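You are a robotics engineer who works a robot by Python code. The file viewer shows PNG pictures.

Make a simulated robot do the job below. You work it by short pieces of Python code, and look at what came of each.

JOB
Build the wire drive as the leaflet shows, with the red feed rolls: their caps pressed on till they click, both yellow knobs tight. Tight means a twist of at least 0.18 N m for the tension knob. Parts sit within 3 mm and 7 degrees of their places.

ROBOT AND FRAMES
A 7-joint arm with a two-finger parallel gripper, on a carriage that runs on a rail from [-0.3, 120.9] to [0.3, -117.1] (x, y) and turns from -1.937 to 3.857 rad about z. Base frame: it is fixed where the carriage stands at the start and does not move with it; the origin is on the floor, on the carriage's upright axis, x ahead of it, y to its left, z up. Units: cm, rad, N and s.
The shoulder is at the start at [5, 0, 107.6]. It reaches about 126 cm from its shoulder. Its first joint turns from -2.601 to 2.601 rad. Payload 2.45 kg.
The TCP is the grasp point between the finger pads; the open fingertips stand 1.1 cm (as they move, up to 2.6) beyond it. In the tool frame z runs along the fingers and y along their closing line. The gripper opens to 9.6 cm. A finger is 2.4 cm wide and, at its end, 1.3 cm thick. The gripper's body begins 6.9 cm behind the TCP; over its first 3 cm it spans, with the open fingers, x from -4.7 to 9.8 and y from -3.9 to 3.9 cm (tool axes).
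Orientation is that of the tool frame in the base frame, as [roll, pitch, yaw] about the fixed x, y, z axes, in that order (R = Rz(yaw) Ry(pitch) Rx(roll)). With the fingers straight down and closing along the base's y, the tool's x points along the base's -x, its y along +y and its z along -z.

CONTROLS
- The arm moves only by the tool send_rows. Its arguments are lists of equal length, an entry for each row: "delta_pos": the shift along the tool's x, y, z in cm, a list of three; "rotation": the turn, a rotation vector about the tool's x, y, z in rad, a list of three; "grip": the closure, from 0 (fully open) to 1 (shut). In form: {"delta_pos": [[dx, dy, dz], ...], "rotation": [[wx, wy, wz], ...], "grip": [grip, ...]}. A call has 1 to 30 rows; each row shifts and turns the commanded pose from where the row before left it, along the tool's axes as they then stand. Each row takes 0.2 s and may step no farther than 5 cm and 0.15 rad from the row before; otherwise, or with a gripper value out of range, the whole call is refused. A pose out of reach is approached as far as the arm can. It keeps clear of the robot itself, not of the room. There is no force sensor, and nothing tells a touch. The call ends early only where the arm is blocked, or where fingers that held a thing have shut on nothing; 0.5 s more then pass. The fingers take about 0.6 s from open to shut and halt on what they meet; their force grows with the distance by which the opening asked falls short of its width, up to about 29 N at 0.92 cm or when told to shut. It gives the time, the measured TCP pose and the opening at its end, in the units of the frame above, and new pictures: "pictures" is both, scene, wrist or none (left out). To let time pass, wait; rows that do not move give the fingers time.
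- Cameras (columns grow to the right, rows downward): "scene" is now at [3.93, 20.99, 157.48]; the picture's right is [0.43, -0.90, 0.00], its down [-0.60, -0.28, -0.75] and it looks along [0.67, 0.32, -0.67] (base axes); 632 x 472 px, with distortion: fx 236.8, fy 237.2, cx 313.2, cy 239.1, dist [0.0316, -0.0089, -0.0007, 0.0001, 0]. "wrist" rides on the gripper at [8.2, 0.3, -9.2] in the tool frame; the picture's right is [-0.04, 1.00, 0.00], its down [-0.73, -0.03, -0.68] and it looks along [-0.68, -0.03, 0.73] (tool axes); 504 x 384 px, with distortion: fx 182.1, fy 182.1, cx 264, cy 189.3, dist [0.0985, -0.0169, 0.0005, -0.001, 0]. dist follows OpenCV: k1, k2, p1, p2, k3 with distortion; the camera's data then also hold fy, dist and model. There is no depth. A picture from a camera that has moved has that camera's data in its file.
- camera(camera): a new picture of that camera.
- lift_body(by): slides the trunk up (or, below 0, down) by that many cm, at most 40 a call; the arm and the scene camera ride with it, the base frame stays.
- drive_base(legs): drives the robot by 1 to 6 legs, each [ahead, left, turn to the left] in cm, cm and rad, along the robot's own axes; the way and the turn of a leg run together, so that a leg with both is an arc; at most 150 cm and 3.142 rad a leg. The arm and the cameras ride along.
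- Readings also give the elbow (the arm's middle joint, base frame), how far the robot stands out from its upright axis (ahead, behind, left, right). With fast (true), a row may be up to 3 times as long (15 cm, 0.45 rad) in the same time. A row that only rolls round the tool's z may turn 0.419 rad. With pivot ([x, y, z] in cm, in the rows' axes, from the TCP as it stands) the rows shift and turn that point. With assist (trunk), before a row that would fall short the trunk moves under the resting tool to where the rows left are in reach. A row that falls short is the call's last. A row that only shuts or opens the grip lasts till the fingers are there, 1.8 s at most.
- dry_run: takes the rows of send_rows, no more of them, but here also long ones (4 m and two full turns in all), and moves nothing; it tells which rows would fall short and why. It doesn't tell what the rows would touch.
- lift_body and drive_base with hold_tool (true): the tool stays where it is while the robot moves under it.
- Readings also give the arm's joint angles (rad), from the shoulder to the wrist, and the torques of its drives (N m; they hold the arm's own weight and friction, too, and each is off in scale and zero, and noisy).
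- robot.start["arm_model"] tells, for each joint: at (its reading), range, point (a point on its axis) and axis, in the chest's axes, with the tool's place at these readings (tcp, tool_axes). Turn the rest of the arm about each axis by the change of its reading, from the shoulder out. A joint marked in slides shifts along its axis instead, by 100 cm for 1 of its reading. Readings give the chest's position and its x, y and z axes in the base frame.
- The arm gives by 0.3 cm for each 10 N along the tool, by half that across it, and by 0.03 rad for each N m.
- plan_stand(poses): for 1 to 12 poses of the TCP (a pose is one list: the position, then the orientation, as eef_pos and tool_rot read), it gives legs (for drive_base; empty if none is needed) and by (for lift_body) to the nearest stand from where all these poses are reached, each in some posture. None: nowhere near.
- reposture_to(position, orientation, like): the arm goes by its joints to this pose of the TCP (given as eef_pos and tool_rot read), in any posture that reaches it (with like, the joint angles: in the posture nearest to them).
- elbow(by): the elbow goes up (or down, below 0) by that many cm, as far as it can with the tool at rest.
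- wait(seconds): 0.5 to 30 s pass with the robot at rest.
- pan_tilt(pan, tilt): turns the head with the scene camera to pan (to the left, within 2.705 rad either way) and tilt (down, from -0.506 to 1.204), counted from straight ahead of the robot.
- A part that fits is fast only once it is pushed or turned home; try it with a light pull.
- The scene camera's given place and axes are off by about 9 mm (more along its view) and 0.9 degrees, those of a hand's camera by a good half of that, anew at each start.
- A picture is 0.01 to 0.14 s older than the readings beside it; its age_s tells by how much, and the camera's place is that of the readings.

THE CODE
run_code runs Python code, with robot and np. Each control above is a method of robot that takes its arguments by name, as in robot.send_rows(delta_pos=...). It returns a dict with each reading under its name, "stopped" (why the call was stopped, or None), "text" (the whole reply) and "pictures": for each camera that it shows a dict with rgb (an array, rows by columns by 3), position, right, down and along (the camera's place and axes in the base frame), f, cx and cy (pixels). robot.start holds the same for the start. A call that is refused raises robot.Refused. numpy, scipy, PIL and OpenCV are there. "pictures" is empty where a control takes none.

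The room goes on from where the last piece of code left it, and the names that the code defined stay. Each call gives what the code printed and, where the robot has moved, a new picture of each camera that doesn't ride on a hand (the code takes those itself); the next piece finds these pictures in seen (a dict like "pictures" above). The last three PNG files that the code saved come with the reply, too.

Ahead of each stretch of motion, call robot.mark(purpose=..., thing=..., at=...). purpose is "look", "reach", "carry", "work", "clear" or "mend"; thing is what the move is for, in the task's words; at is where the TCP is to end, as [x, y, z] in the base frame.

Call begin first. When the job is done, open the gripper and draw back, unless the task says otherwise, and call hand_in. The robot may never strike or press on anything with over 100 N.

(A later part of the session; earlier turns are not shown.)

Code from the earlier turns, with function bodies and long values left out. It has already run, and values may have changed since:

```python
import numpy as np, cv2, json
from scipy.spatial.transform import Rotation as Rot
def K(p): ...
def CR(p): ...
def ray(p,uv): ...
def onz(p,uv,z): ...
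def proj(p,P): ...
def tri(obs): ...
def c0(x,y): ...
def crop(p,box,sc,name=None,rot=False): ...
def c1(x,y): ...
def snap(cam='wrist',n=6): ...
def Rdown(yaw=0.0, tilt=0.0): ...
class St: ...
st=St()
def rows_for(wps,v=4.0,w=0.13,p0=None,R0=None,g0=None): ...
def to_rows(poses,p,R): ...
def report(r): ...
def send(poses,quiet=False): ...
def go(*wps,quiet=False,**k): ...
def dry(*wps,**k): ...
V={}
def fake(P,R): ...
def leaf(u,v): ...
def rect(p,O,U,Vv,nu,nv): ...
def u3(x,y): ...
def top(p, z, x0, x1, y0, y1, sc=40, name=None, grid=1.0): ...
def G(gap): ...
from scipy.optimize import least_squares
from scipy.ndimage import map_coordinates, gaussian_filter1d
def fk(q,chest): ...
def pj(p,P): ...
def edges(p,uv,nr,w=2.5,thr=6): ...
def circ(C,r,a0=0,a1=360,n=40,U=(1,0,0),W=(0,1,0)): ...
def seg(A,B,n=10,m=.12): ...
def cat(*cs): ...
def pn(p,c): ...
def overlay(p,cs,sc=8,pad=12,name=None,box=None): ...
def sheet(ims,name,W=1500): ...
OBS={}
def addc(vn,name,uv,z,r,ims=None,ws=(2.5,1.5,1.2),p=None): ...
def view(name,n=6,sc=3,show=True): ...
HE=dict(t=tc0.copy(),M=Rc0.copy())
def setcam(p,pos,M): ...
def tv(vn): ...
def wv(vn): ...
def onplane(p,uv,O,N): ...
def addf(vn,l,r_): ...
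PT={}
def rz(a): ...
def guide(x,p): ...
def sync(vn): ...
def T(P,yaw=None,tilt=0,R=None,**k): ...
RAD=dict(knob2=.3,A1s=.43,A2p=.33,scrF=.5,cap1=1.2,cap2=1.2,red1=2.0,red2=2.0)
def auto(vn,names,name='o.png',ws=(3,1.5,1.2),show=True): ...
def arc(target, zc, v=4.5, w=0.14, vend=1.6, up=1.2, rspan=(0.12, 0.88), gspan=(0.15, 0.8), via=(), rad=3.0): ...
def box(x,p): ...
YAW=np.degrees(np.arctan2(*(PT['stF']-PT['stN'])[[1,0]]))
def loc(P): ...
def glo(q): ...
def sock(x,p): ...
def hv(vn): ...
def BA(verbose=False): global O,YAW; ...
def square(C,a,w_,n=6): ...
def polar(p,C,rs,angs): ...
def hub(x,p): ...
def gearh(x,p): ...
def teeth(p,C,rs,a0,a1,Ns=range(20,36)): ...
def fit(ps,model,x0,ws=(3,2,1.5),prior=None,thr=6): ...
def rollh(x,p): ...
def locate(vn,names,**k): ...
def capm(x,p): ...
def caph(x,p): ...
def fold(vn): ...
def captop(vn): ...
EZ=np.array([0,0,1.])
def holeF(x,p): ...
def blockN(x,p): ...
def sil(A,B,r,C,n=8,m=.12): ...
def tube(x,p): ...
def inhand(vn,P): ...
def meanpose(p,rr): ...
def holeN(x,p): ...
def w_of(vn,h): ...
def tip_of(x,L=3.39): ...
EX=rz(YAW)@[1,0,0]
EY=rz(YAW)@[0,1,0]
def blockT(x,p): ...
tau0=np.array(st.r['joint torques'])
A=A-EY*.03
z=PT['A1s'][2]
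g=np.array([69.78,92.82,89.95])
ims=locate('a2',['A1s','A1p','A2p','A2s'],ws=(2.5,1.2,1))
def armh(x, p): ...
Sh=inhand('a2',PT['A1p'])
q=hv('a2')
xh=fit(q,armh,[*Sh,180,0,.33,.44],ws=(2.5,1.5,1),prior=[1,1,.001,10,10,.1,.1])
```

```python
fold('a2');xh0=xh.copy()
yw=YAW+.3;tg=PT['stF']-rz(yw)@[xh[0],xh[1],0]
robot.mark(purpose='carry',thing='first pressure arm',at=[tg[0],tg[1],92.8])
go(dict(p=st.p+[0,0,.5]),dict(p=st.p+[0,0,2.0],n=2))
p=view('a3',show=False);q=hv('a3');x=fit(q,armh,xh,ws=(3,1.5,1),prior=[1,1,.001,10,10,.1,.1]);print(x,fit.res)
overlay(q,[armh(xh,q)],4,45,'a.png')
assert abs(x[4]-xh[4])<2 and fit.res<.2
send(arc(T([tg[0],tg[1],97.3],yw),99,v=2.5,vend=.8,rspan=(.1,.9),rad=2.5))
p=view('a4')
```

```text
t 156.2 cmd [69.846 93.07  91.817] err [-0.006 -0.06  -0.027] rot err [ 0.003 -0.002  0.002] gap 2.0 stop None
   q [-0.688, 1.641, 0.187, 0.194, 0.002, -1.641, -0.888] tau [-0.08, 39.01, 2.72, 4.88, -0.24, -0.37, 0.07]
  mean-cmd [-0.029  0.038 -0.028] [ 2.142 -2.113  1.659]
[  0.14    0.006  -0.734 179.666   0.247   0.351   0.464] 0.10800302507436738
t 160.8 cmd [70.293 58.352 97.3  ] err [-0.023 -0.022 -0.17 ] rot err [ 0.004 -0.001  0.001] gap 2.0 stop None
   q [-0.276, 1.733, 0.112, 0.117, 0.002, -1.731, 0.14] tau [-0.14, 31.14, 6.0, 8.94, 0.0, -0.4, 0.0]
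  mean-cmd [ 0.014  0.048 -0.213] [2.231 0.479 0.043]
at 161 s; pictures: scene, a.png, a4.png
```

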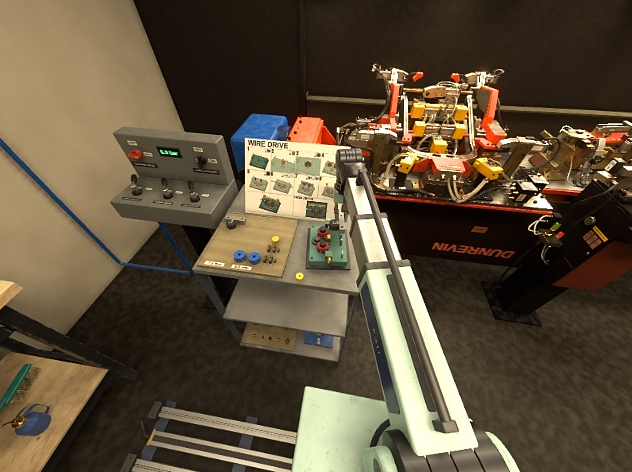

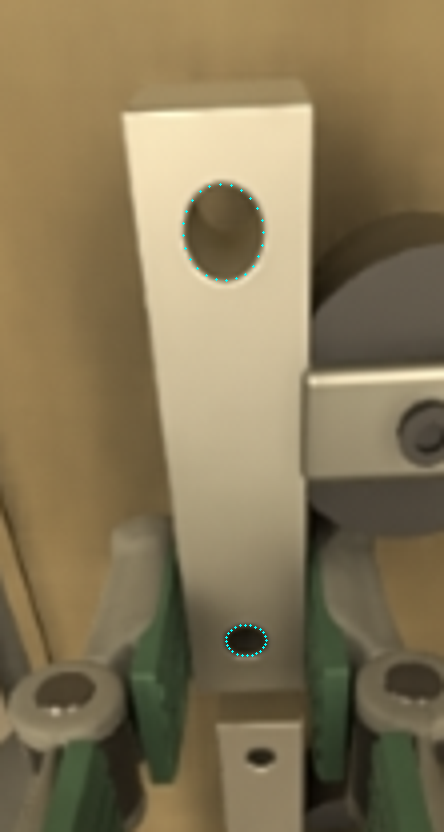

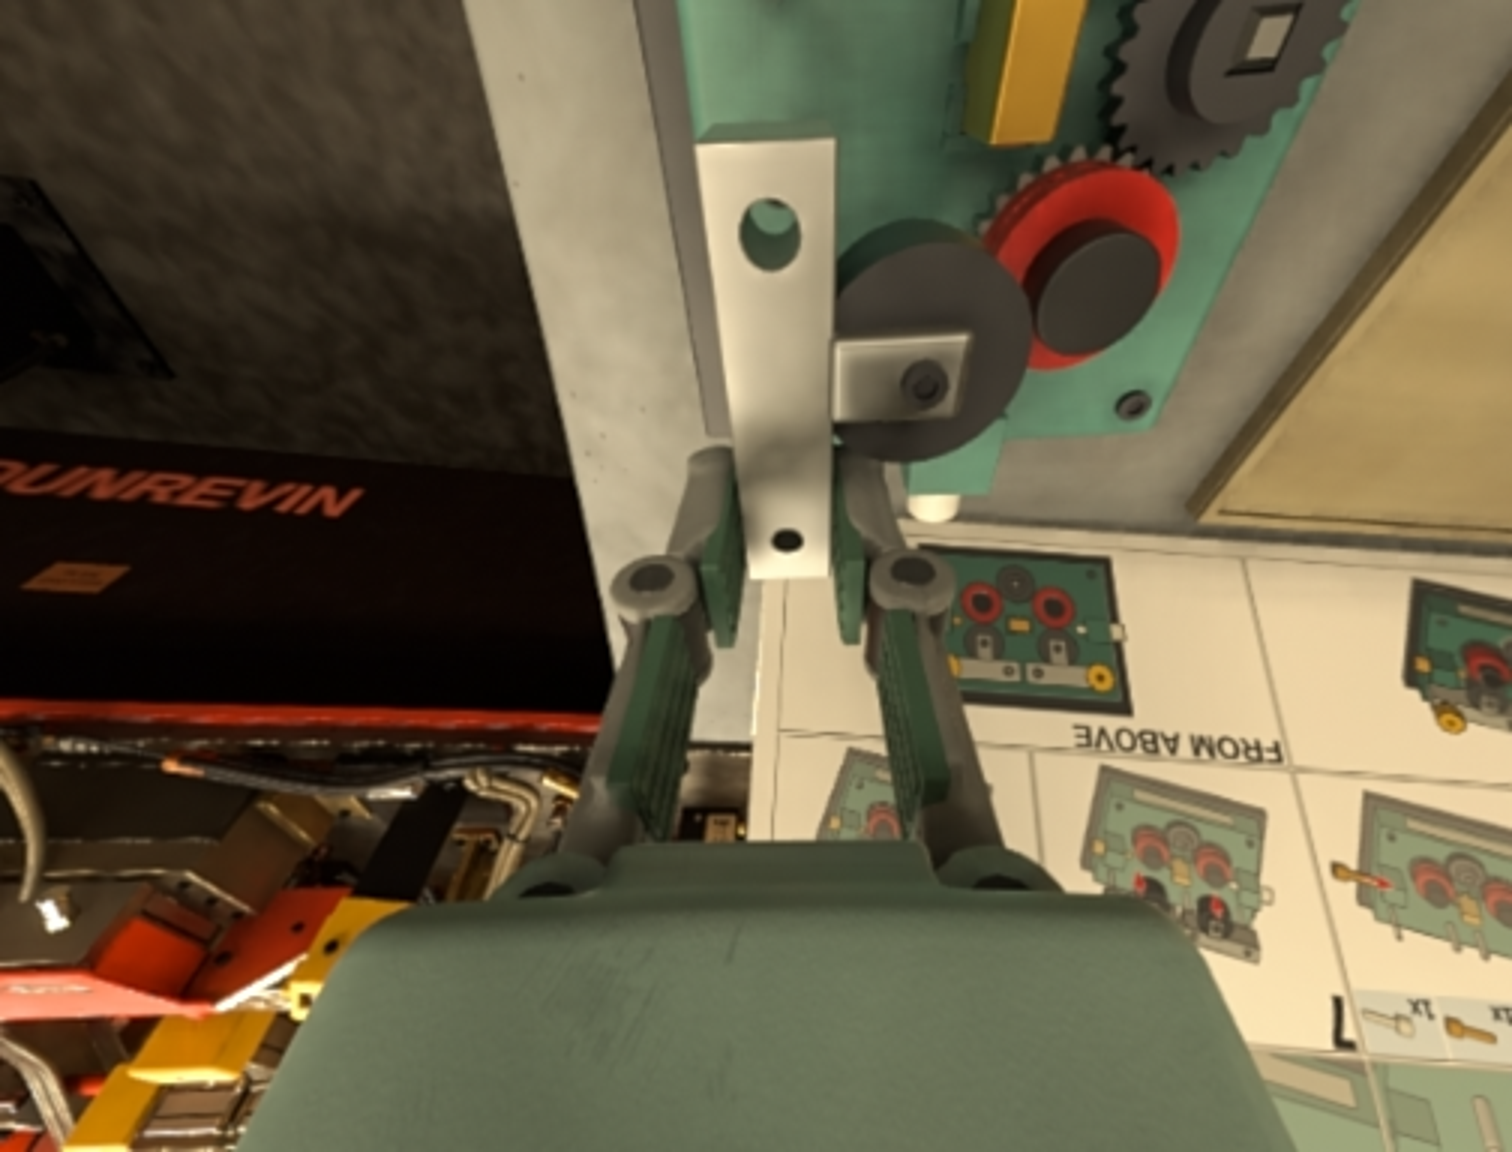

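```python
PT['stF']=glo([7.42,-6.673,93.305]);ims=[]
for n,ax,vs in(('capF','axF',('t3','e2','e3','e16')),('capN','axN',('t3','e16'))):
    PT[n]=PT[ax]+[0,0,.385];RAD[n]=1.172
    ps=[wv(v) for v in vs];m=lambda x,p:circ(x[:3],x[3]);x=fit(ps,m,[*PT[n],1.172],ws=(2,1.5,1),thr=3);print(n,loc(x[:3]),x[3],fit.res,loc(PT[ax]));PT[n]=x[:3]
    ims+=[overlay(p,[m(x,p)],4,6) for p in ps]
_auto=auto
def auto(vn,names,**k):
    ims=_auto(vn,[n for n in names if n!='sq'],**k)
    if 'sq' in names:
        p=wv(vn);C=PT['sq'];m=lambda x,p:square([x[0],x[1],C[2]],YAW,x[2]);x=fit(p,m,[C[0],C[1],.56],ws=(1.5,1,1),prior=[1,1,.01]);OBS[vn,'sq']=pj(p,[x[0],x[1],C[2]])[0];print('  sq',x[:2]-C[:2],x[2],fit.res);ims.append(overlay(p,[m(x,p)],6,6))
    return ims
ims+=locate('a4',['capF','scrF','sq'],ws=(2.5,1.2,1))
ims+=locate('a4',['capF','scrF','sq'],ws=(1.5,1.2,1))
q=hv('a4');xh=fit(q,armh,xh0,ws=(3,1.5,1),prior=[1,1,.001,10,10,.1,.1]);print(xh,fit.res)
def holes(vn):
    return [loc(w_of(vn,h-[0,0,2.3])) for h in(xh[:3],tip_of(xh,6.0))]
print(holes('a4'),(V['a4']['R']*Rdown(YAW).inv()).as_rotvec()*1e3)
sheet(ims,'a.png')
```

```text
capF [ 3.491  0.003 93.12 ] 1.1754378137672274 0.12633349290740228 [ 3.613 -0.002 92.645]
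capN [-3.497  0.004 92.902] 1.202904876914658 0.30690686400681144 [-3.613  0.002 92.645]
  a4 capF d [0.115 0.084] r 1.175 res 0.13
  a4 scrF d [0.051 0.158] r 0.497 res 0.31
  sq [0.003 0.134] 0.5279177942180726 0.13029969119377882
a4 P [70.17  58.423 96.95 ] loc [ 7.212 -6.591 96.703] d [-0.137  0.024 -0.137] [ -5.595 -14.261  -6.222] res px [0.198 0.158 0.05 ]
  a4 capF d [ 0.007 -0.011] r 1.156 res 0.12
  a4 scrF d [-0.009  0.008] r 0.494 res 0.32
  sq [0.    0.003] 0.5202608419010595 0.1870508455994988
a4 P [70.166 58.427 96.951] loc [ 7.208 -6.587 96.704] d [-0.141  0.027 -0.136] [ -6.007 -14.65   -6.484] res px [0.205 0.161 0.051]
[  0.153  -0.001  -0.734 179.738   0.096   0.353   0.468] 0.08539726943187109
[array([ 7.402, -6.605, 93.672]), array([ 1.403, -6.571, 93.601])] [ -3.812 -14.168  -1.19 ]
at 161 s; pictures: a.png
```

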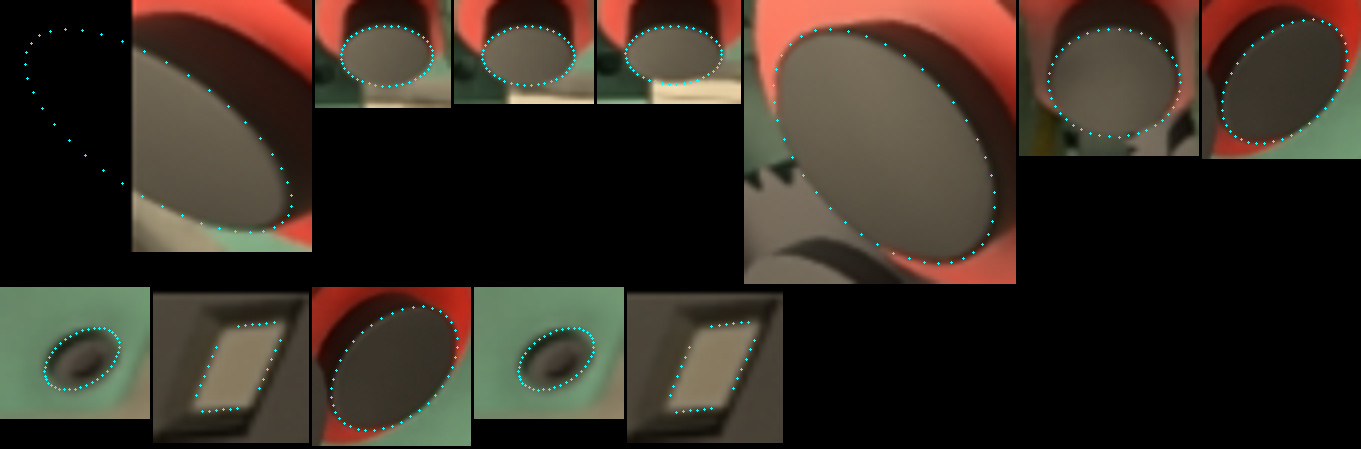

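```python
PT['capF']=glo([3.613,0,93.025]);PT['capN']=glo([-3.613,0,93.03])
SIG=dict(scrF=.35,scrN=.35,capF=.25,capN=.25,sq=.25)
def locate(vn,names,**k):
    ims=auto(vn,names,show=False,**k);p=V[vn];ns=[n for n in names if (vn,n) in OBS];X=np.array([PT[n] for n in ns]);ob=np.array([OBS[vn,n] for n in ns]);sg=np.array([SIG.get(n,.13) for n in ns])[:,None]
    def res(d):
        R=Rot.from_rotvec(d[3:])*p['R0'];return pj(setcam(p,p['P0']+d[:3]+R.apply(HE['t']),R.as_matrix()@HE['M']),X)-ob
    d=np.zeros(6);wt=1
    for i in range(5):
        d=least_squares(lambda d:np.r_[(res(d)/sg*wt).ravel(),d[:3]/.1,d[3:]/.0018],d,x_scale='jac').x;wt=1/np.sqrt(1+(np.linalg.norm(res(d)/sg,axis=1,keepdims=True)/2.5)**2)
    p['P']=p['P0']+d[:3];p['R']=Rot.from_rotvec(d[3:])*p['R0']
    print(vn,'P',p['P'],'loc',loc(p['P']),'d',d[:3],d[3:]*1e3,'res px',np.linalg.norm(res(d),axis=1));return ims
del V['a4']['P'],V['a4']['R']
ims=locate('a4',['capF','scrF','sq'],ws=(2.5,1.2,1));ims=locate('a4',['capF','scrF','sq'],ws=(1.5,1.2,1))
print(holes('a4'),(V['a4']['R']*Rdown(YAW).inv()).as_rotvec()*1e3)
# cross-checks: plate flange edge, guide top, far block
def flange(x,p): return seg(glo([p['x0'],x[0],x[1]]),glo([p['x1'],x[0],x[1]]),20,0)
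def gtop(x,p):
    c=lambda i,j:glo(np.array([x[0],x[1],x[2]])+rz(x[3])@[i*x[4]/2,j*x[5]/2,0]);return cat(seg(c(-1,-1),c(-1,1),6,.2),seg(c(1,-1),c(1,1),6,.2),seg(c(-1,-1),c(1,-1)),seg(c(-1,1),c(1,1)))
xg=fit([wv(v) for v in('q2','r2','c2')],gtop,[0,-2.05,92.47,0,1.96,1.14],ws=(2,1.5,1));print('guide',xg,fit.res)
p=wv('a4');x=fit(p,gtop,xg,ws=(2,1.5,1),prior=[1,1,.001,.01,.001,.001]);print('guide from a4',x,fit.res)
m=lambda x,p:cat(seg(glo([x[0],x[1]-1.1,92.29]),glo([x[0],x[1]+1.18,92.29])),seg(glo([x[0]-1,x[1]+1.178,92.29]),glo([x[0],x[1]+1.178,92.29])),seg(glo([x[0]-.8,x[1]-1.178,92.29]),glo([x[0],x[1]-1.178,92.29]),5))
x2=fit(p,m,[9.0,-2.055],ws=(2,1.5,1),thr=3);print('block',x2)
sheet(ims+[overlay(p,[gtop(x,p)],5,6),overlay(p,[m(x2,p)],8,8)],'a.png')
```

```text
a4 capF d [0.018 0.122] r 1.182 res 0.14
  a4 scrF d [0.051 0.158] r 0.497 res 0.31
  sq [0.003 0.134] 0.5279177942180726 0.13029969119377882
a4 P [70.305 58.313 97.022] loc [ 7.332 -6.718 96.775] d [-0.002 -0.087 -0.064] [-0.554  0.122  0.239] res px [0.071 0.207 0.03 ]
  a4 capF d [-0.003 -0.004] r 1.177 res 0.13
  a4 scrF d [0.016 0.019] r 0.495 res 0.32
  sq [0.001 0.002] 0.5262374397454298 0.14080170665654773
a4 P [70.305 58.313 97.021] loc [ 7.331 -6.717 96.775] d [-0.002 -0.087 -0.065] [-0.56   0.122  0.228] res px [0.07  0.21  0.029]
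[array([ 7.483, -6.712, 93.74 ]), array([ 1.483, -6.718, 93.753])] [1.672 0.596 5.506]
guide [ 0.023 -2.098 92.479 -0.203  1.921  1.092] 0.07285166531299381
guide from a4 [ 0.052 -2.112 92.479 -0.203  1.921  1.092] 0.10945302049933744
block [ 8.977 -2.031]
at 161 s; pictures: a.png
```

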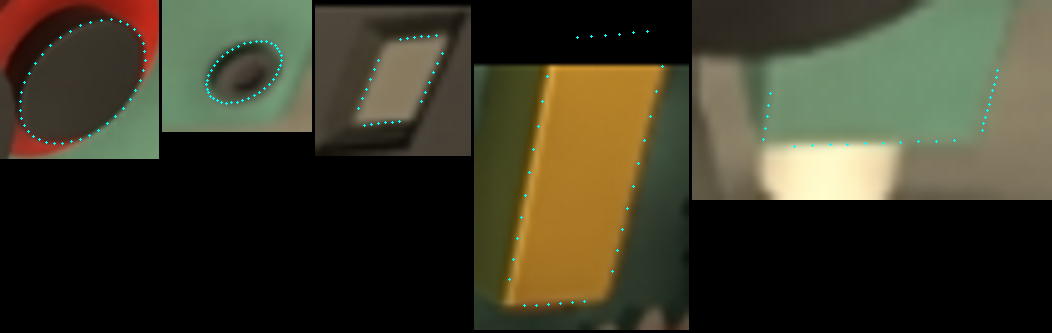

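```python
fold('a4');A=st.p+rz(YAW)@[-.045,.035,0];tau0=np.array(st.r['joint torques'])
def load(): d=np.array(st.r['joint torques'])-tau0;print('   dtau',d);return d
robot.mark(purpose='carry',thing='first pressure arm',at=[A[0],A[1],92.8])
go(dict(p=A+[0,0,-.2],n=2),dict(p=A+[0,0,-.9],n=3))
if load()[1]>-4:
    go(dict(p=A+[0,0,-1.7],n=3));load()
p=view('a5',sc=2);ims=locate('a5',['capF','scrF','sq'],ws=(2.5,1.2,1))
q=hv('a5');xh=fit(q,armh,xh,ws=(2,1.5,1),prior=[1,1,.001,10,10,.01,.01]);print(xh,fit.res,holes('a5'))
```

```text
t 162.3 cmd [70.256 58.342 96.121] err [-0.086 -0.072  0.329] rot err [0.005 0.001 0.001] gap 2.0 stop None
   q [-0.274, 1.723, 0.11, 0.115, 0.005, -1.723, 0.14] tau [-0.3, 30.24, 5.57, 8.7, -0.04, -0.23, 0.01]
   dtau [-0.16 -0.9  -0.43 -0.24 -0.04  0.17  0.01]
t 163.3 cmd [70.256 58.342 95.321] err [0.024 0.028 0.199] rot err [0.005 0.001 0.001] gap 2.0 stop None
   q [-0.276, 1.71, 0.11, 0.115, 0.005, -1.71, 0.14] tau [-0.33, 30.47, 4.65, 7.61, -0.1, -0.23, 0.07]
   dtau [-0.19 -0.67 -1.35 -1.33 -0.1   0.17  0.07]
  mean-cmd [-0.039  0.084  0.203] [2.89  1.839 0.482]
  a5 capF d [-0.052  0.097] r 1.180 res 0.08
  a5 scrF d [-0.002  0.141] r 0.504 res 0.39
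  sq [-0.041  0.09 ] 0.5288758973840586 0.10435863549424977
a5 P [70.261 58.328 95.527] loc [ 7.29  -6.697 95.28 ] d [ 0.044 -0.098  0.002] [-0.309  0.879 -0.103] res px [0.172 0.491 0.095]
[  0.153  -0.003  -0.734 179.738   0.252   0.354   0.462] 0.07524862585233438 [array([ 7.435, -6.685, 92.245]), array([ 1.435, -6.693, 92.288])]
at 163 s; pictures: scene, a5.png
```

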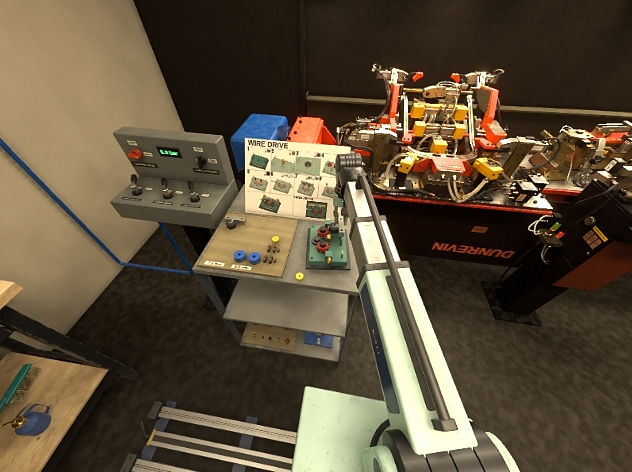

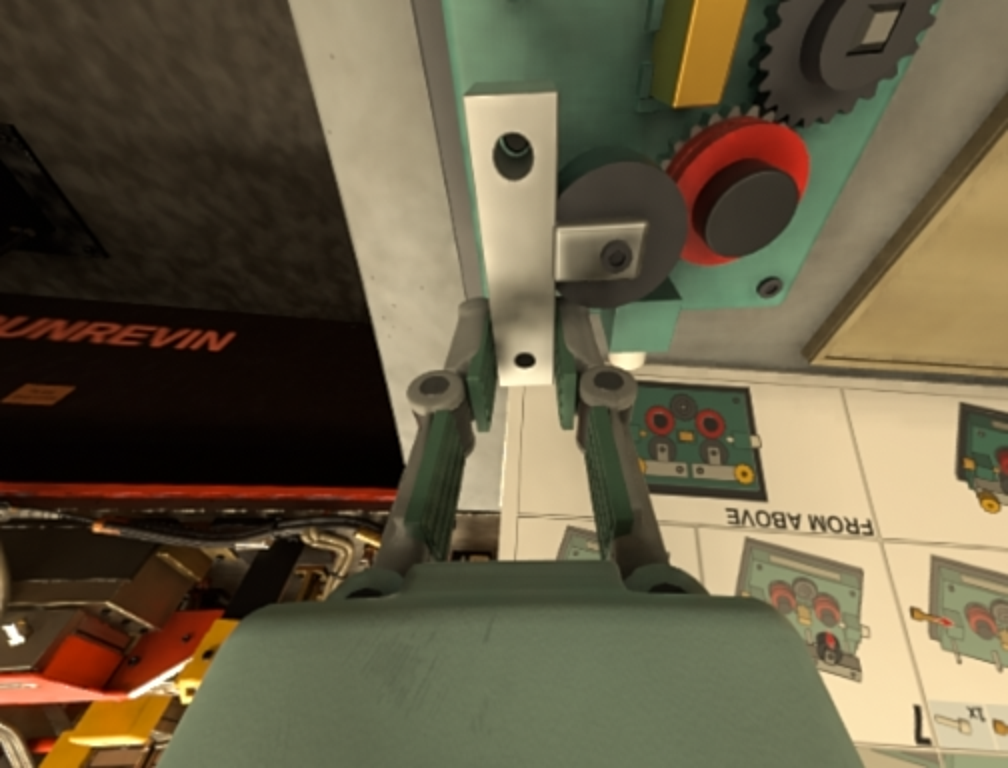

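```python
robot.mark(purpose='work',thing='first pressure arm',at=[A[0],A[1],92.8])
A=st.p.copy()
go(dict(p=A+[0,0,-.8],n=2))
if load()[1]>-5:
    go(dict(p=A+[0,0,-1.7],n=2))
    if load()[1]>-5:
        go(dict(p=A+[0,0,-3.05],n=4),dict(n=1));load()
p=view('a6',sc=2);ims=locate('a6',['capF','scrF','sq'],ws=(2.5,1.2,1))
print('bar bottom',holes('a6'))
```

```text
t 164.1 cmd [70.256 58.342 94.521] err [ 0.024 -0.032  0.119] rot err [0.005 0.001 0.001] gap 2.0 stop None
   q [-0.276, 1.7, 0.11, 0.115, 0.005, -1.7, 0.14] tau [-0.33, 30.08, 4.44, 7.79, -0.05, -0.24, 0.06]
   dtau [-0.19 -1.06 -1.56 -1.15 -0.05  0.16  0.06]
t 165.1 cmd [70.256 58.342 93.621] err [-0.056  0.048  0.309] rot err [0.005 0.001 0.001] gap 2.0 stop None
   q [-0.276, 1.686, 0.108, 0.113, 0.005, -1.688, 0.14] tau [-0.91, 30.16, 4.67, 7.94, 0.08, -0.04, 0.06]
   dtau [-0.77 -0.98 -1.33 -1.    0.08  0.36  0.06]
t 166.1 cmd [70.256 58.342 92.271] err [-0.036  0.078  0.669] rot err [ 0.004  0.002 -0.002] gap 2.0 stop None
   q [-0.274, 1.672, 0.108, 0.113, 0.009, -1.672, 0.14] tau [-0.41, 20.65, 2.73, 4.54, 0.0, -0.31, 0.01]
   dtau [ -0.27 -10.49  -3.27  -4.4    0.     0.09   0.01]
  mean-cmd [-0.035  0.045  0.685] [ 5.043  2.941 -1.247]
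  a6 capF d [-0.031  0.066] r 1.185 res 0.06
  a6 scrF d [0.047 0.129] r 0.510 res 0.65
  sq [-0.043  0.067] 0.5241263190662288 0.15173180384085894
a6 P [70.263 58.353 92.912] loc [ 7.295 -6.673 92.665] d [ 0.042 -0.035 -0.044] [-0.492  0.897  0.052] res px [0.124 0.712 0.045]
bar bottom [array([ 7.437, -6.655, 89.631]), array([ 1.437, -6.653, 89.679])]
at 166 s; pictures: scene, a6.png
```

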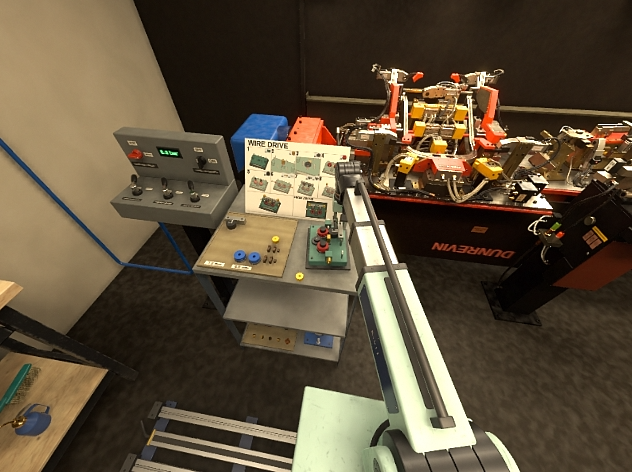

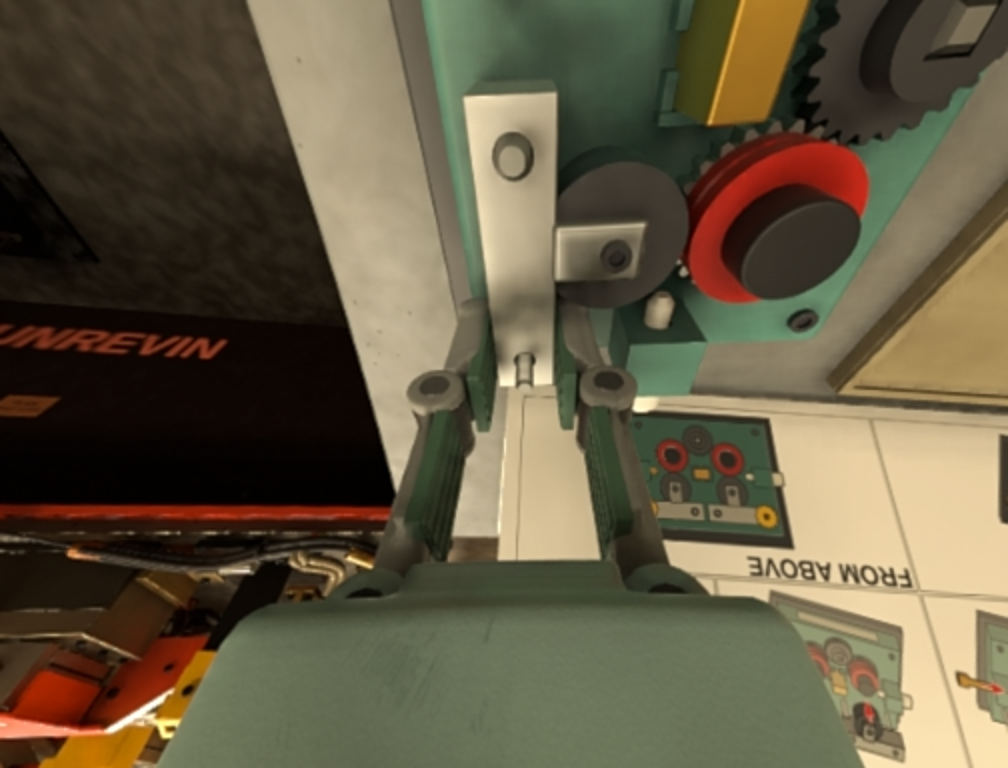

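```python
z=PT['A1s'][2]
m=lambda x,p:cat(seg([x[0],97.4,z],[x[0],99.2,z]),seg([x[0],97.4,x[1]],[x[0],99.2,x[1]])) if p['name'] in('p1','e0') else cat(seg([x[0],92.4,z],[x[0],94.3,z]),seg([x[0],92.4,x[1]],[x[0],94.3,x[1]]))
x=fit([wv(v) for v in('p1','e0','q0','q1')],m,[68.8,86.72],ws=(2,1.5,1),thr=3);print('bar height',z-x[1],x)
assert abs((91.93-(z-x[1]))-89.51)<.2
robot.mark(purpose='clear',thing='first pressure arm',at=[70.26,58.35,97.5])
go(dict(p=st.p+[0,0,.45]),dict(g=G(2.9)),quiet=True)
st.p=st.p+[0,0,.15];st.R=Rot.from_rotvec([.003,.002,0])*st.R
g=np.array([69.79,98.6,89.9])
robot.mark(purpose='reach',thing='second pressure arm',at=list(g))
send(arc(T(g+[0,0,3.4],90,g=G(3.3)),99,v=4.2,rspan=(.12,.92),rad=2.2))
p=view('k0',sc=2);ims=locate('k0',['A2p','A2s'],ws=(3,1.2,1));sheet(ims,'a.png')
```

```text
bar height 2.3229235106849586 [68.754 86.755]
t 170.4 cmd [69.79 98.6  93.3 ] err [ 0.01  0.05 -0.1 ] rot err [-0.002 -0.003 -0.008] gap 3.21 stop None
   q [-0.738, 1.655, 0.208, 0.211, -0.003, -1.655, -0.829] tau [-0.46, 37.05, 2.55, 4.59, -0.15, -0.17, 0.13]
  mean-cmd [0.117 0.063 0.039] [-3.878 -2.249 -7.574]
  k0 A2p d [-0.039  0.046] r 0.342 res 0.07
  k0 A2s d [-0.049  0.077] r 0.423 res 0.06
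k0 P [69.95  98.648 93.284] loc [12.126 33.333 93.038] d [ 0.043 -0.015 -0.054] [-0.207 -0.062 -0.483] res px [0.032 0.052]
at 170 s; pictures: scene, k0.png, a.png
```

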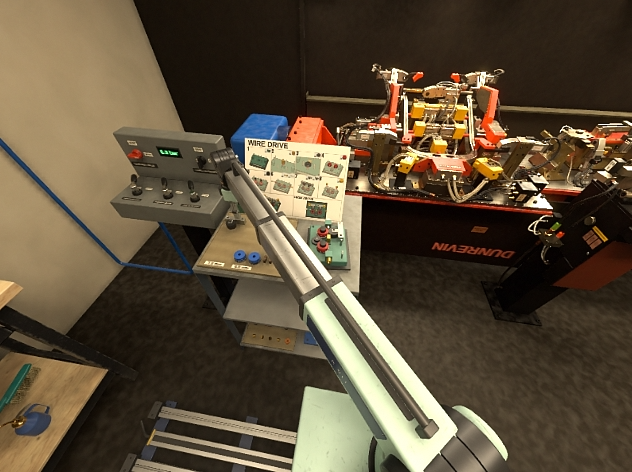

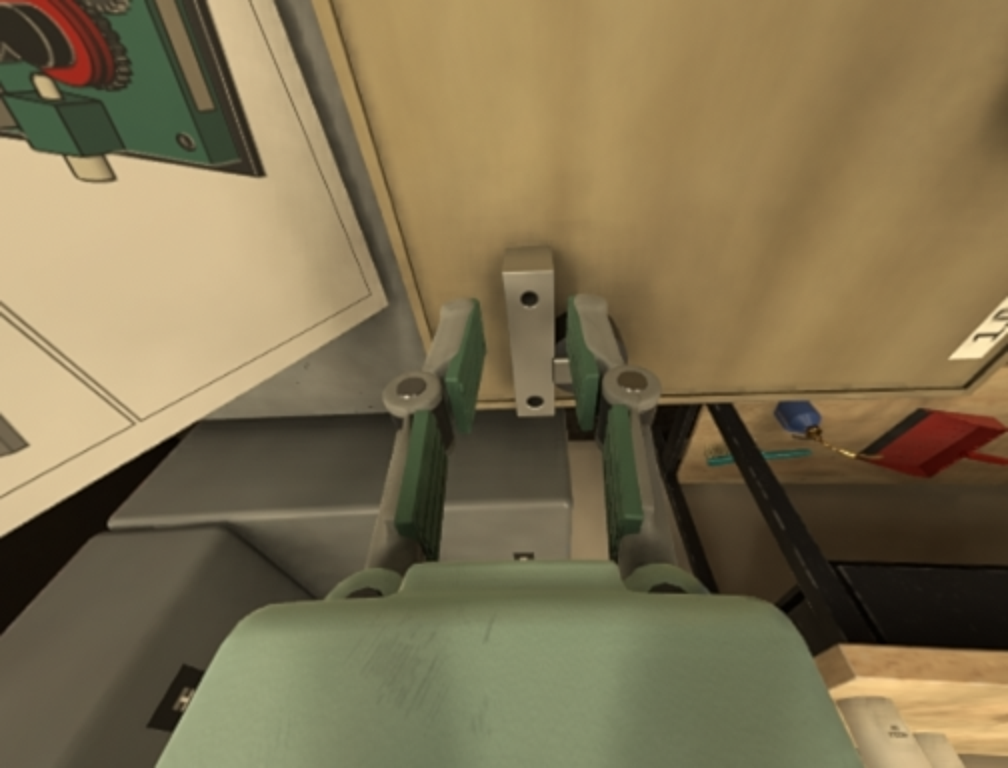

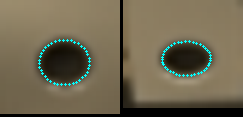

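```python
fold('k0');g=np.array([69.82,98.6,89.9])
robot.mark(purpose='reach',thing='second pressure arm',at=list(g))
go(T(g+[0,0,2.3],89.9,n=2),T(g,89.9,n=3))
p=view('k1',show=False);locate('k1',['A2p','A2s'],ws=(2.5,1.2,1))
assert st.r['joint torques'][1]>33
Sh=inhand('k1',PT['A2p']);print(Sh,inhand('k1',PT['A2s']))
go(dict(p=st.p+[.5*(69.79-V['k1']['P'][0]),0,0]),dict(g=1.0))
p=view('k2',show=False);ims=locate('k2',['A2p','A2s'],ws=(2.5,1.2,1));Sh2=inhand('k2',PT['A2p']);print(Sh2)
for n in('A2s','A2p'): del OBS['k2',n]
q=hv('k2');xh=fit(q,armh,[*(Sh+Sh2)/2,0,0,.34,.43],ws=(2.5,1.5,1),prior=[1,1,.001,10,10,.1,.1]);print(xh,fit.res);xh0=xh.copy()
sheet(ims+[overlay(q,[armh(xh,q)],6,35)],'a.png')
assert 1.8<st.r['finger_gap']<2.1
fold('k2');yw=YAW-xh[3];tg=PT['stN']-rz(yw)@[xh[0],xh[1],0]
robot.mark(purpose='carry',thing='second pressure arm',at=[tg[0],tg[1],92.9])
send(arc(T([tg[0],tg[1],97.35],yw),99,v=2.5,vend=.8,up=.6,rspan=(.15,.9),rad=2.5))
p=view('k3')
```

```text
t 171.9 cmd [69.82 98.6  89.9 ] err [-0.16 -0.09  0.01] rot err [ 0.005 -0.001  0.005] gap 3.21 stop None
   q [-0.737, 1.616, 0.204, 0.209, 0.003, -1.613, -0.84] tau [-0.61, 36.74, 1.56, 3.12, -0.2, -0.1, 0.02]
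  mean-cmd [-0.131 -0.034  0.093] [ 3.545 -0.628  4.37 ]
  k1 A2p d [-0.049  0.087] r 0.347 res 0.07
  k1 A2s d [-0.055  0.122] r 0.419 res 0.06
k1 P [69.741 98.522 89.939] loc [11.903 33.235 89.692] d [ 0.053 -0.044 -0.055] [-0.092 -0.014 -0.381] res px [0.017 0.032]
[-0.126 -0.049 -0.859] [ 5.873 -0.059 -0.882]
t 172.7 cmd [69.844 98.6   89.9  ] err [-0.194 -0.09   0.01 ] rot err [ 0.005 -0.001  0.005] gap 2.0 stop None
   q [-0.737, 1.616, 0.204, 0.209, 0.003, -1.613, -0.838] tau [-0.63, 37.42, 1.7, 3.69, -0.16, -0.11, 0.07]
  mean-cmd [-0.161 -0.038  0.097] [ 3.557 -0.63   3.526]
  k2 A2p d [-0.111  0.098] r 0.349 res 0.09
  k2 A2s d [-0.071  0.136] r 0.420 res 0.06
k2 P [69.786 98.508 89.941] loc [11.946 33.216 89.694] d [ 0.103 -0.054 -0.055] [-0.179 -0.028  1.849] res px [0.148 0.203]
[-0.112 -0.004 -0.862]
[-0.112  0.006 -0.861 -0.449 -0.222  0.351  0.414] 0.07544735392117521
t 178.3 cmd [55.796 56.484 97.35 ] err [-0.126 -0.004 -0.27 ] rot err [ 0.003 -0.002 -0.001] gap 2.0 stop None
   q [-0.316, 1.778, 0.04, 0.045, 0.0, -1.777, 0.18] tau [-0.88, 24.55, 7.13, 11.46, -0.13, -0.23, 0.12]
  mean-cmd [-0.117  0.034 -0.157] [ 0.328 -0.487 -2.915]
at 178 s; pictures: scene, a.png, k3.png
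```

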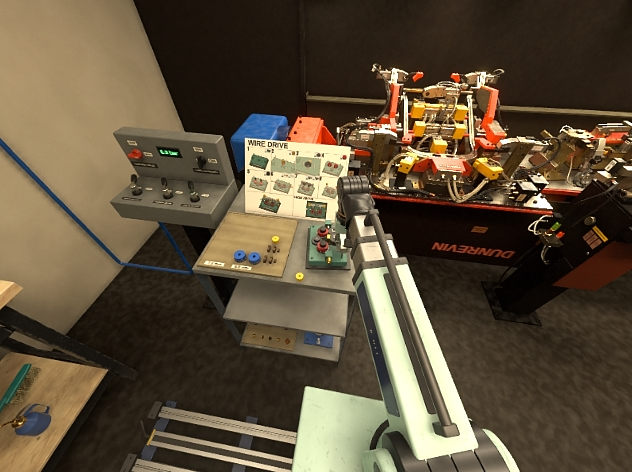

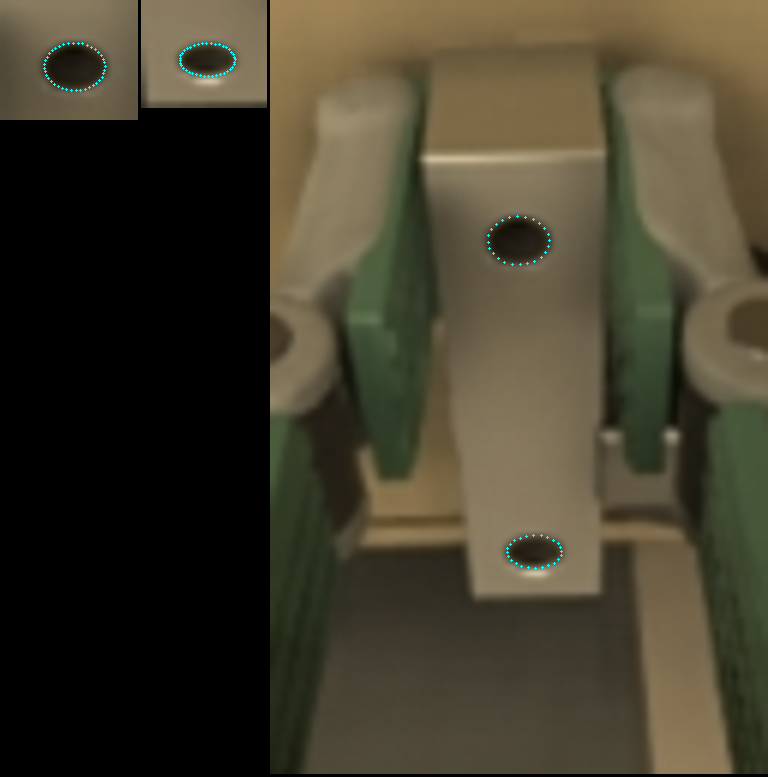

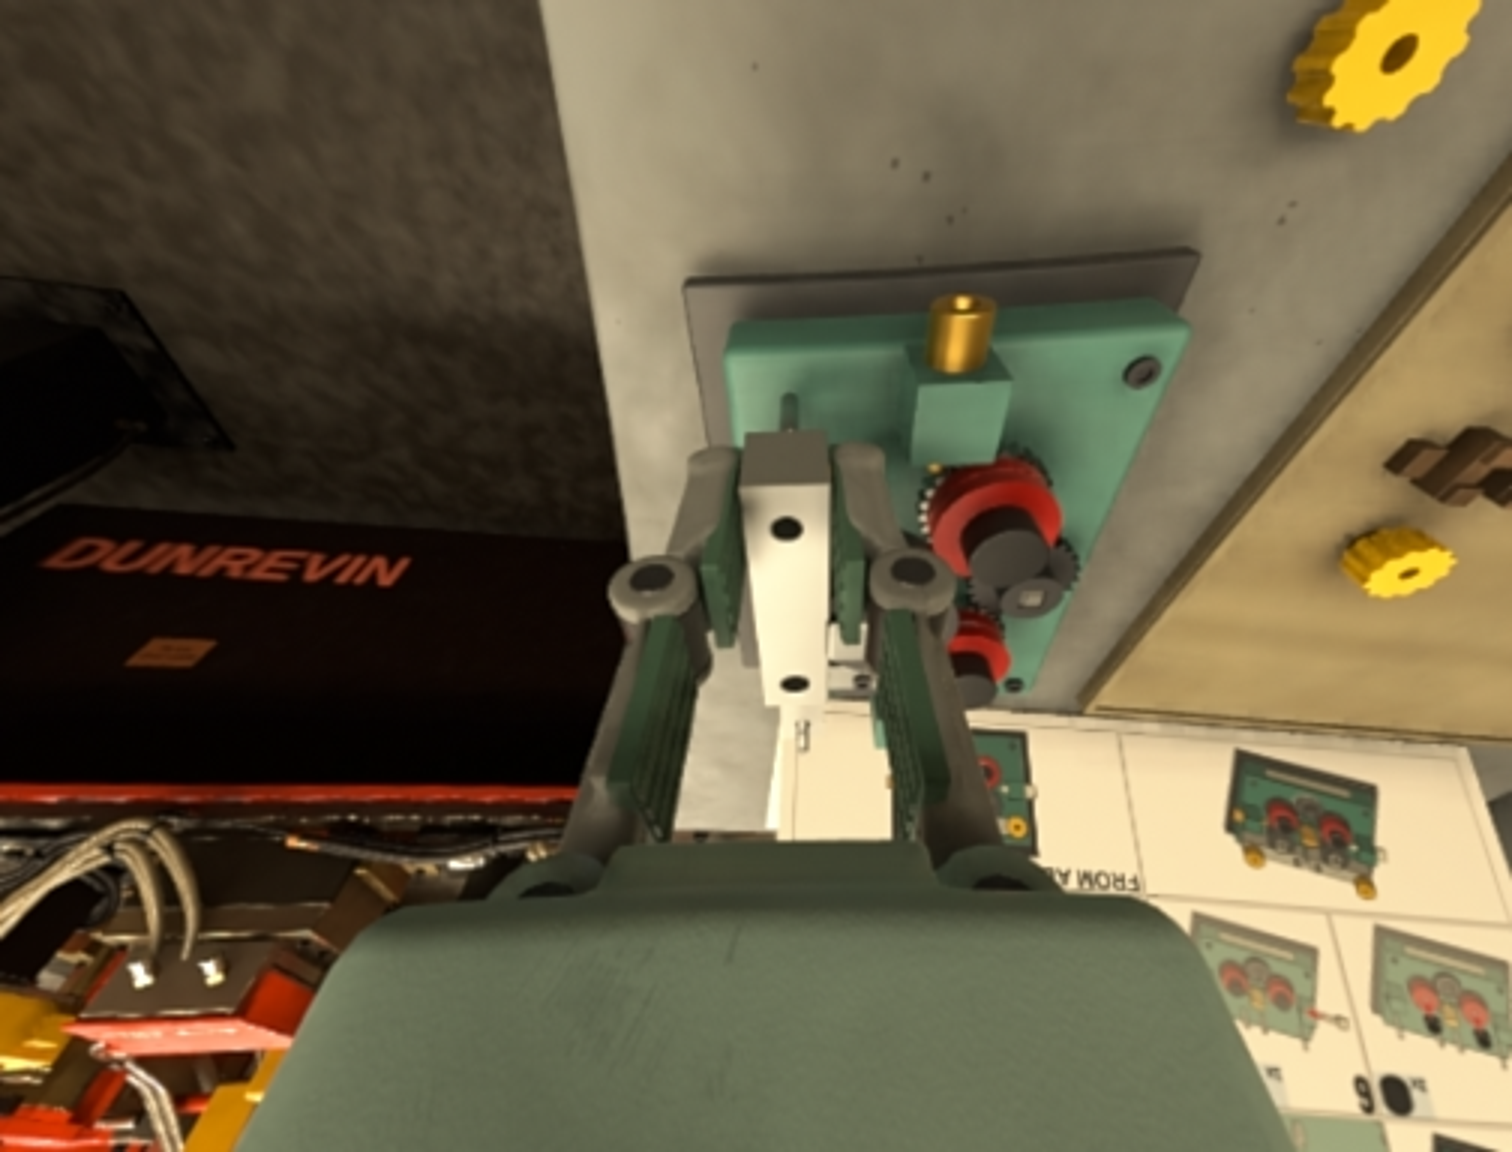

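```python
ims=locate('k3',['capN','scrN','sq','knob1','knob2'],ws=(2.5,1.2,1));ims=locate('k3',['capN','scrN','sq','knob1','knob2'],ws=(1.5,1.2,1))
q=hv('k3');xh=fit(q,armh,xh0,ws=(3,1.5,1),prior=[1,1,.001,10,10,.1,.1]);print(xh,fit.res)
print(holes('k3'),(V['k3']['R']*Rdown(YAW).inv()).as_rotvec()*1e3,loc(PT['stN']),loc(PT['pvN']))
p=wv('k3');xt=fit(p,blockT,[-6.623,-8.985,-2.055,1.175,92.29],ws=(2,1.5,1),prior=[1,1,1,1,.001],thr=3);print('block',xt)
m=lambda x,p:sil(glo([-7.404,x[0],89.7]),glo([-7.404,x[0],91.6]),x[1],p['position']);x=fit(p,m,[-6.674,.3],ws=(1.5,1),thr=3);print('stud',x)
sheet(ims+[overlay(p,[blockT(xt,p)],6,8),overlay(p,[m(x,p)],10,12)],'a.png')
```

```text
k3 capN d [-0.015  0.087] r 1.182 res 0.15
  k3 scrN d [-0.035  0.045] r 0.492 res 0.34
  k3 knob1 d [-0.028  0.024] r 0.324 res 0.05
  k3 knob2 d [-0.064 -0.002] r 0.302 res 0.06
  sq [-0.057  0.019] 0.5506061779791648 0.185431063361385
k3 P [55.702 56.46  97.202] loc [-7.388 -6.692 96.955] d [ 0.022 -0.059  0.009] [ 1.046  0.095 -0.497] res px [0.409 0.092 0.189 0.027 0.01 ]
  k3 capN d [0.023 0.042] r 1.183 res 0.14
  k3 scrN d [-0.     0.008] r 0.493 res 0.35
  k3 knob1 d [-0.001 -0.002] r 0.325 res 0.05
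  k3 knob2 d [-0.001 -0.002] r 0.302 res 0.06
  sq [-0.169 -0.031] 0.5568757832677623 0.555316517013274
k3 P [55.706 56.448 97.219] loc [-7.386 -6.704 96.972] d [ 0.027 -0.071  0.027] [ 0.869  0.363 -0.356] res px [0.432 0.077 1.011 0.046 0.043]
[-0.092 -0.008 -0.861 -0.385 -0.277  0.357  0.42 ] 0.08070037780879222
[array([-7.477, -6.71 , 93.812]), array([-1.477, -6.722, 93.784])] [ 1.196 -0.127  4.573] [-7.404 -6.674 93.304] [-1.391 -6.67  92.505]
block [-6.611 -9.027 -2.08   1.192 92.29 ]
stud [-6.693  0.282]
at 178 s; pictures: a.png
```

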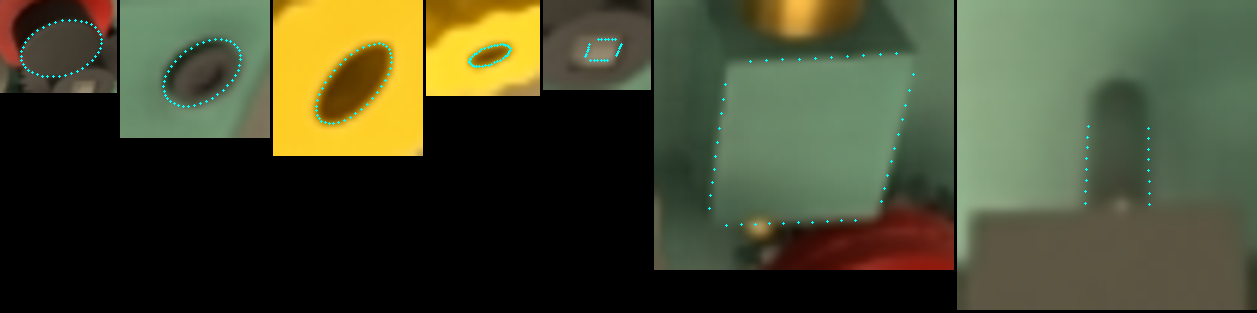

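```python
del OBS['k3','sq']
fold('k3');A=st.p+rz(YAW)@[.05,.02,0];tau0=np.array(st.r['joint torques'])
robot.mark(purpose='carry',thing='second pressure arm',at=[A[0],A[1],93.0])
go(dict(p=A+[0,0,-.25],n=2),dict(p=A+[0,0,-1.05],n=3))
for dz,n in((-1.9,3),(-2.7,2),(-3.6,2)):
    if load()[1]<-4: break
    go(dict(p=A+[0,0,dz],n=n))
else:
    if load()[1]>-4:
        robot.mark(purpose='work',thing='second pressure arm',at=[A[0],A[1],93.0])
        go(dict(p=A+[0,0,-4.75],n=4),dict(n=1));load()
p=view('k4',sc=2);ims=locate('k4',['capN','scrN','knob2'],ws=(2.5,1.2,1))
print('bar bottom',holes('k4'))
```

```text
t 179.7 cmd [55.753 56.474 96.169] err [0.057 0.206 0.021] rot err [ 0.002 -0.002  0.002] gap 2.0 stop None
   q [-0.316, 1.761, 0.04, 0.044, 0.002, -1.759, 0.18] tau [-0.44, 23.19, 7.0, 10.03, -0.14, 0.02, 0.06]
   dtau [ 0.44 -1.36 -0.13 -1.43 -0.01  0.25 -0.06]
t 180.7 cmd [55.753 56.474 95.319] err [0.077 0.016 0.151] rot err [0.001 0.    0.002] gap 2.0 stop None
   q [-0.316, 1.744, 0.04, 0.044, 0.002, -1.744, 0.18] tau [-0.51, 23.46, 5.98, 9.28, -0.11, -0.03, 0.05]
   dtau [ 0.37 -1.09 -1.15 -2.18  0.02  0.2  -0.07]
t 181.9 cmd [55.753 56.474 94.519] err [-0.003  0.086  0.151] rot err [-0.    -0.002  0.   ] gap 2.0 stop None
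   q [-0.318, 1.731, 0.038, 0.042, 0.0, -1.728, 0.185] tau [-1.13, 23.23, 5.58, 9.21, 0.37, -0.12, -0.04]
   dtau [-0.25 -1.32 -1.55 -2.25  0.5   0.11 -0.16]
t 182.7 cmd [55.753 56.474 93.619] err [0.107 0.176 0.181] rot err [-0.    -0.003 -0.003] gap 2.0 stop None
   q [-0.319, 1.714, 0.038, 0.042, -0.002, -1.712, 0.187] tau [-1.84, 22.54, 5.04, 8.21, 0.92, 0.07, -0.14]
   dtau [-0.96 -2.01 -2.09 -3.25  1.05  0.3  -0.26]
t 183.8 cmd [55.753 56.474 92.469] err [-0.053  0.126  0.591] rot err [-0.    -0.003 -0.002] gap 2.0 stop None
   q [-0.318, 1.7, 0.038, 0.042, 0.0, -1.696, 0.185] tau [-1.56, 14.45, 4.05, 6.52, 1.13, -0.25, -0.04]
   dtau [ -0.68 -10.1   -3.08  -4.94   1.26  -0.02  -0.16]
  mean-cmd [0.01  0.17  0.561] [ 0.42  -2.868 -2.76 ]
  k4 capN d [0.11  0.192] r 1.210 res 0.19
  k4 scrN d [-0.043  0.083] r 0.482 res 0.32
knob2 out
k4 P [55.801 56.575 92.927] loc [-7.275 -6.591 92.681] d [ 0.038 -0.069 -0.103] [ 0.573  0.539 -0.83 ] res px [0.378 0.848]
bar bottom [array([-7.359, -6.594, 89.52 ]), array([-1.359, -6.628, 89.507])]
at 184 s; pictures: scene, k4.png
```

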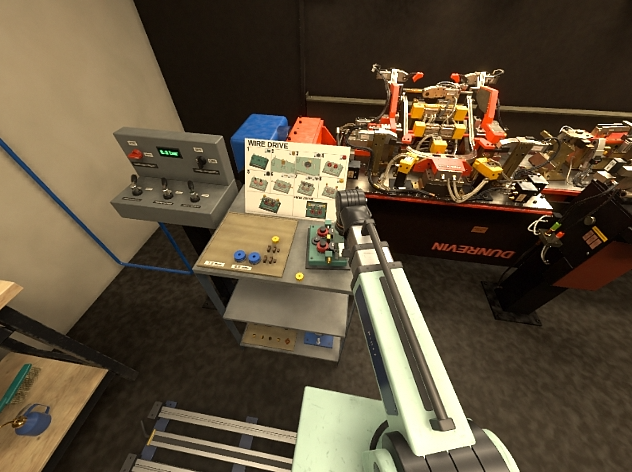

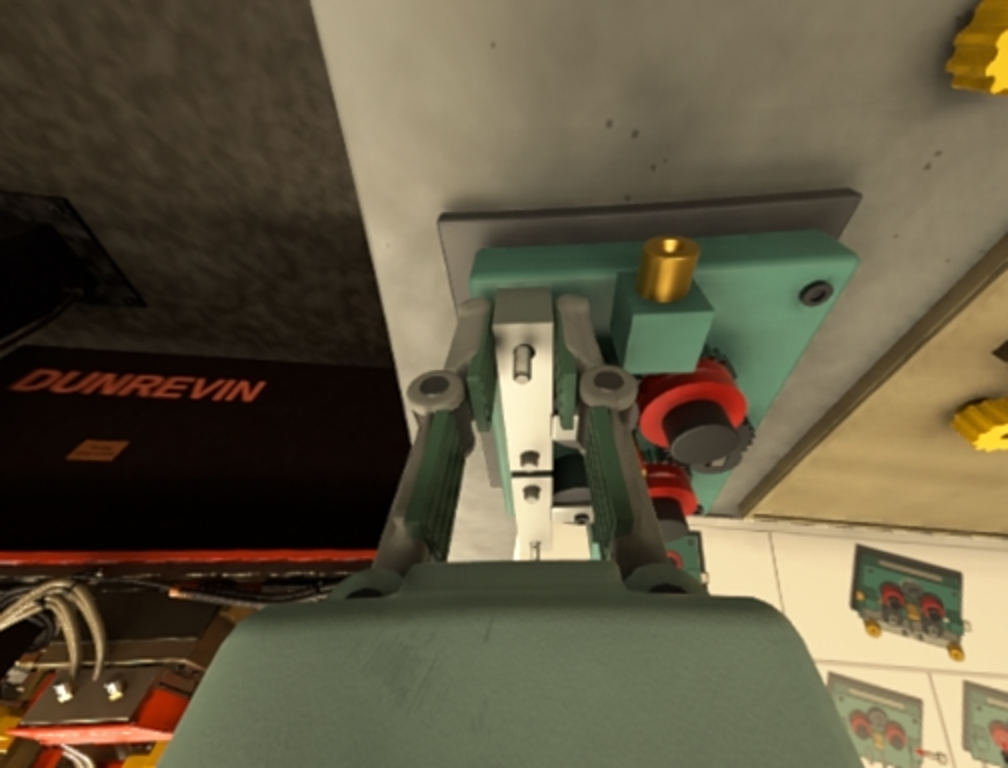

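```python
print(PT['knob1'],PT['knob2'])
def lobes(p,C,a0=0,a1=360):
    an=np.arange(a0,a1,1.);rs=np.arange(1.0,1.7,.01);pr=polar(p,C,rs,an);v=pr[...,0]+pr[...,1]-1.2*pr[...,2]
    R_=rs[np.argmin(gaussian_filter1d(v,3,axis=0,order=1),0)];z=((R_-R_.mean())*np.exp(12j*np.radians(an))).mean()
    return round(np.degrees(np.angle(z))/12,1),round(2*abs(z),3),np.percentile(R_,[10,50,90])
ims=[]
for n,vs in(('knob1',('t3','t4','t6')),('knob2',('u0','u2','p0'))):
    for v in vs:
        C=PT[n];print(n,v,lobes(wv(v),C));ims.append(top(wv(v),C[2],C[0]-2.5,C[0]+2.5,C[1]-2.5,C[1]+2.5,80))
sheet(ims,'a.png',1250)
```

```text
[47.272 69.887 87.794] [61.756 82.12  88.695]
knob1 t3 (np.float64(10.0), np.float64(0.072), array([1.23, 1.32, 1.38]))
knob1 t4 (np.float64(9.9), np.float64(0.074), array([1.22 , 1.315, 1.37 ]))
knob1 t6 (np.float64(10.2), np.float64(0.086), array([1.21, 1.31, 1.37]))
knob2 u0 (np.float64(7.0), np.float64(0.086), array([1.21, 1.3 , 1.37]))
knob2 u2 (np.float64(7.1), np.float64(0.087), array([1.21 , 1.295, 1.36 ]))
knob2 p0 (np.float64(7.3), np.float64(0.073), array([1.24 , 1.32 , 1.381]))
at 184 s; pictures: a.png
```

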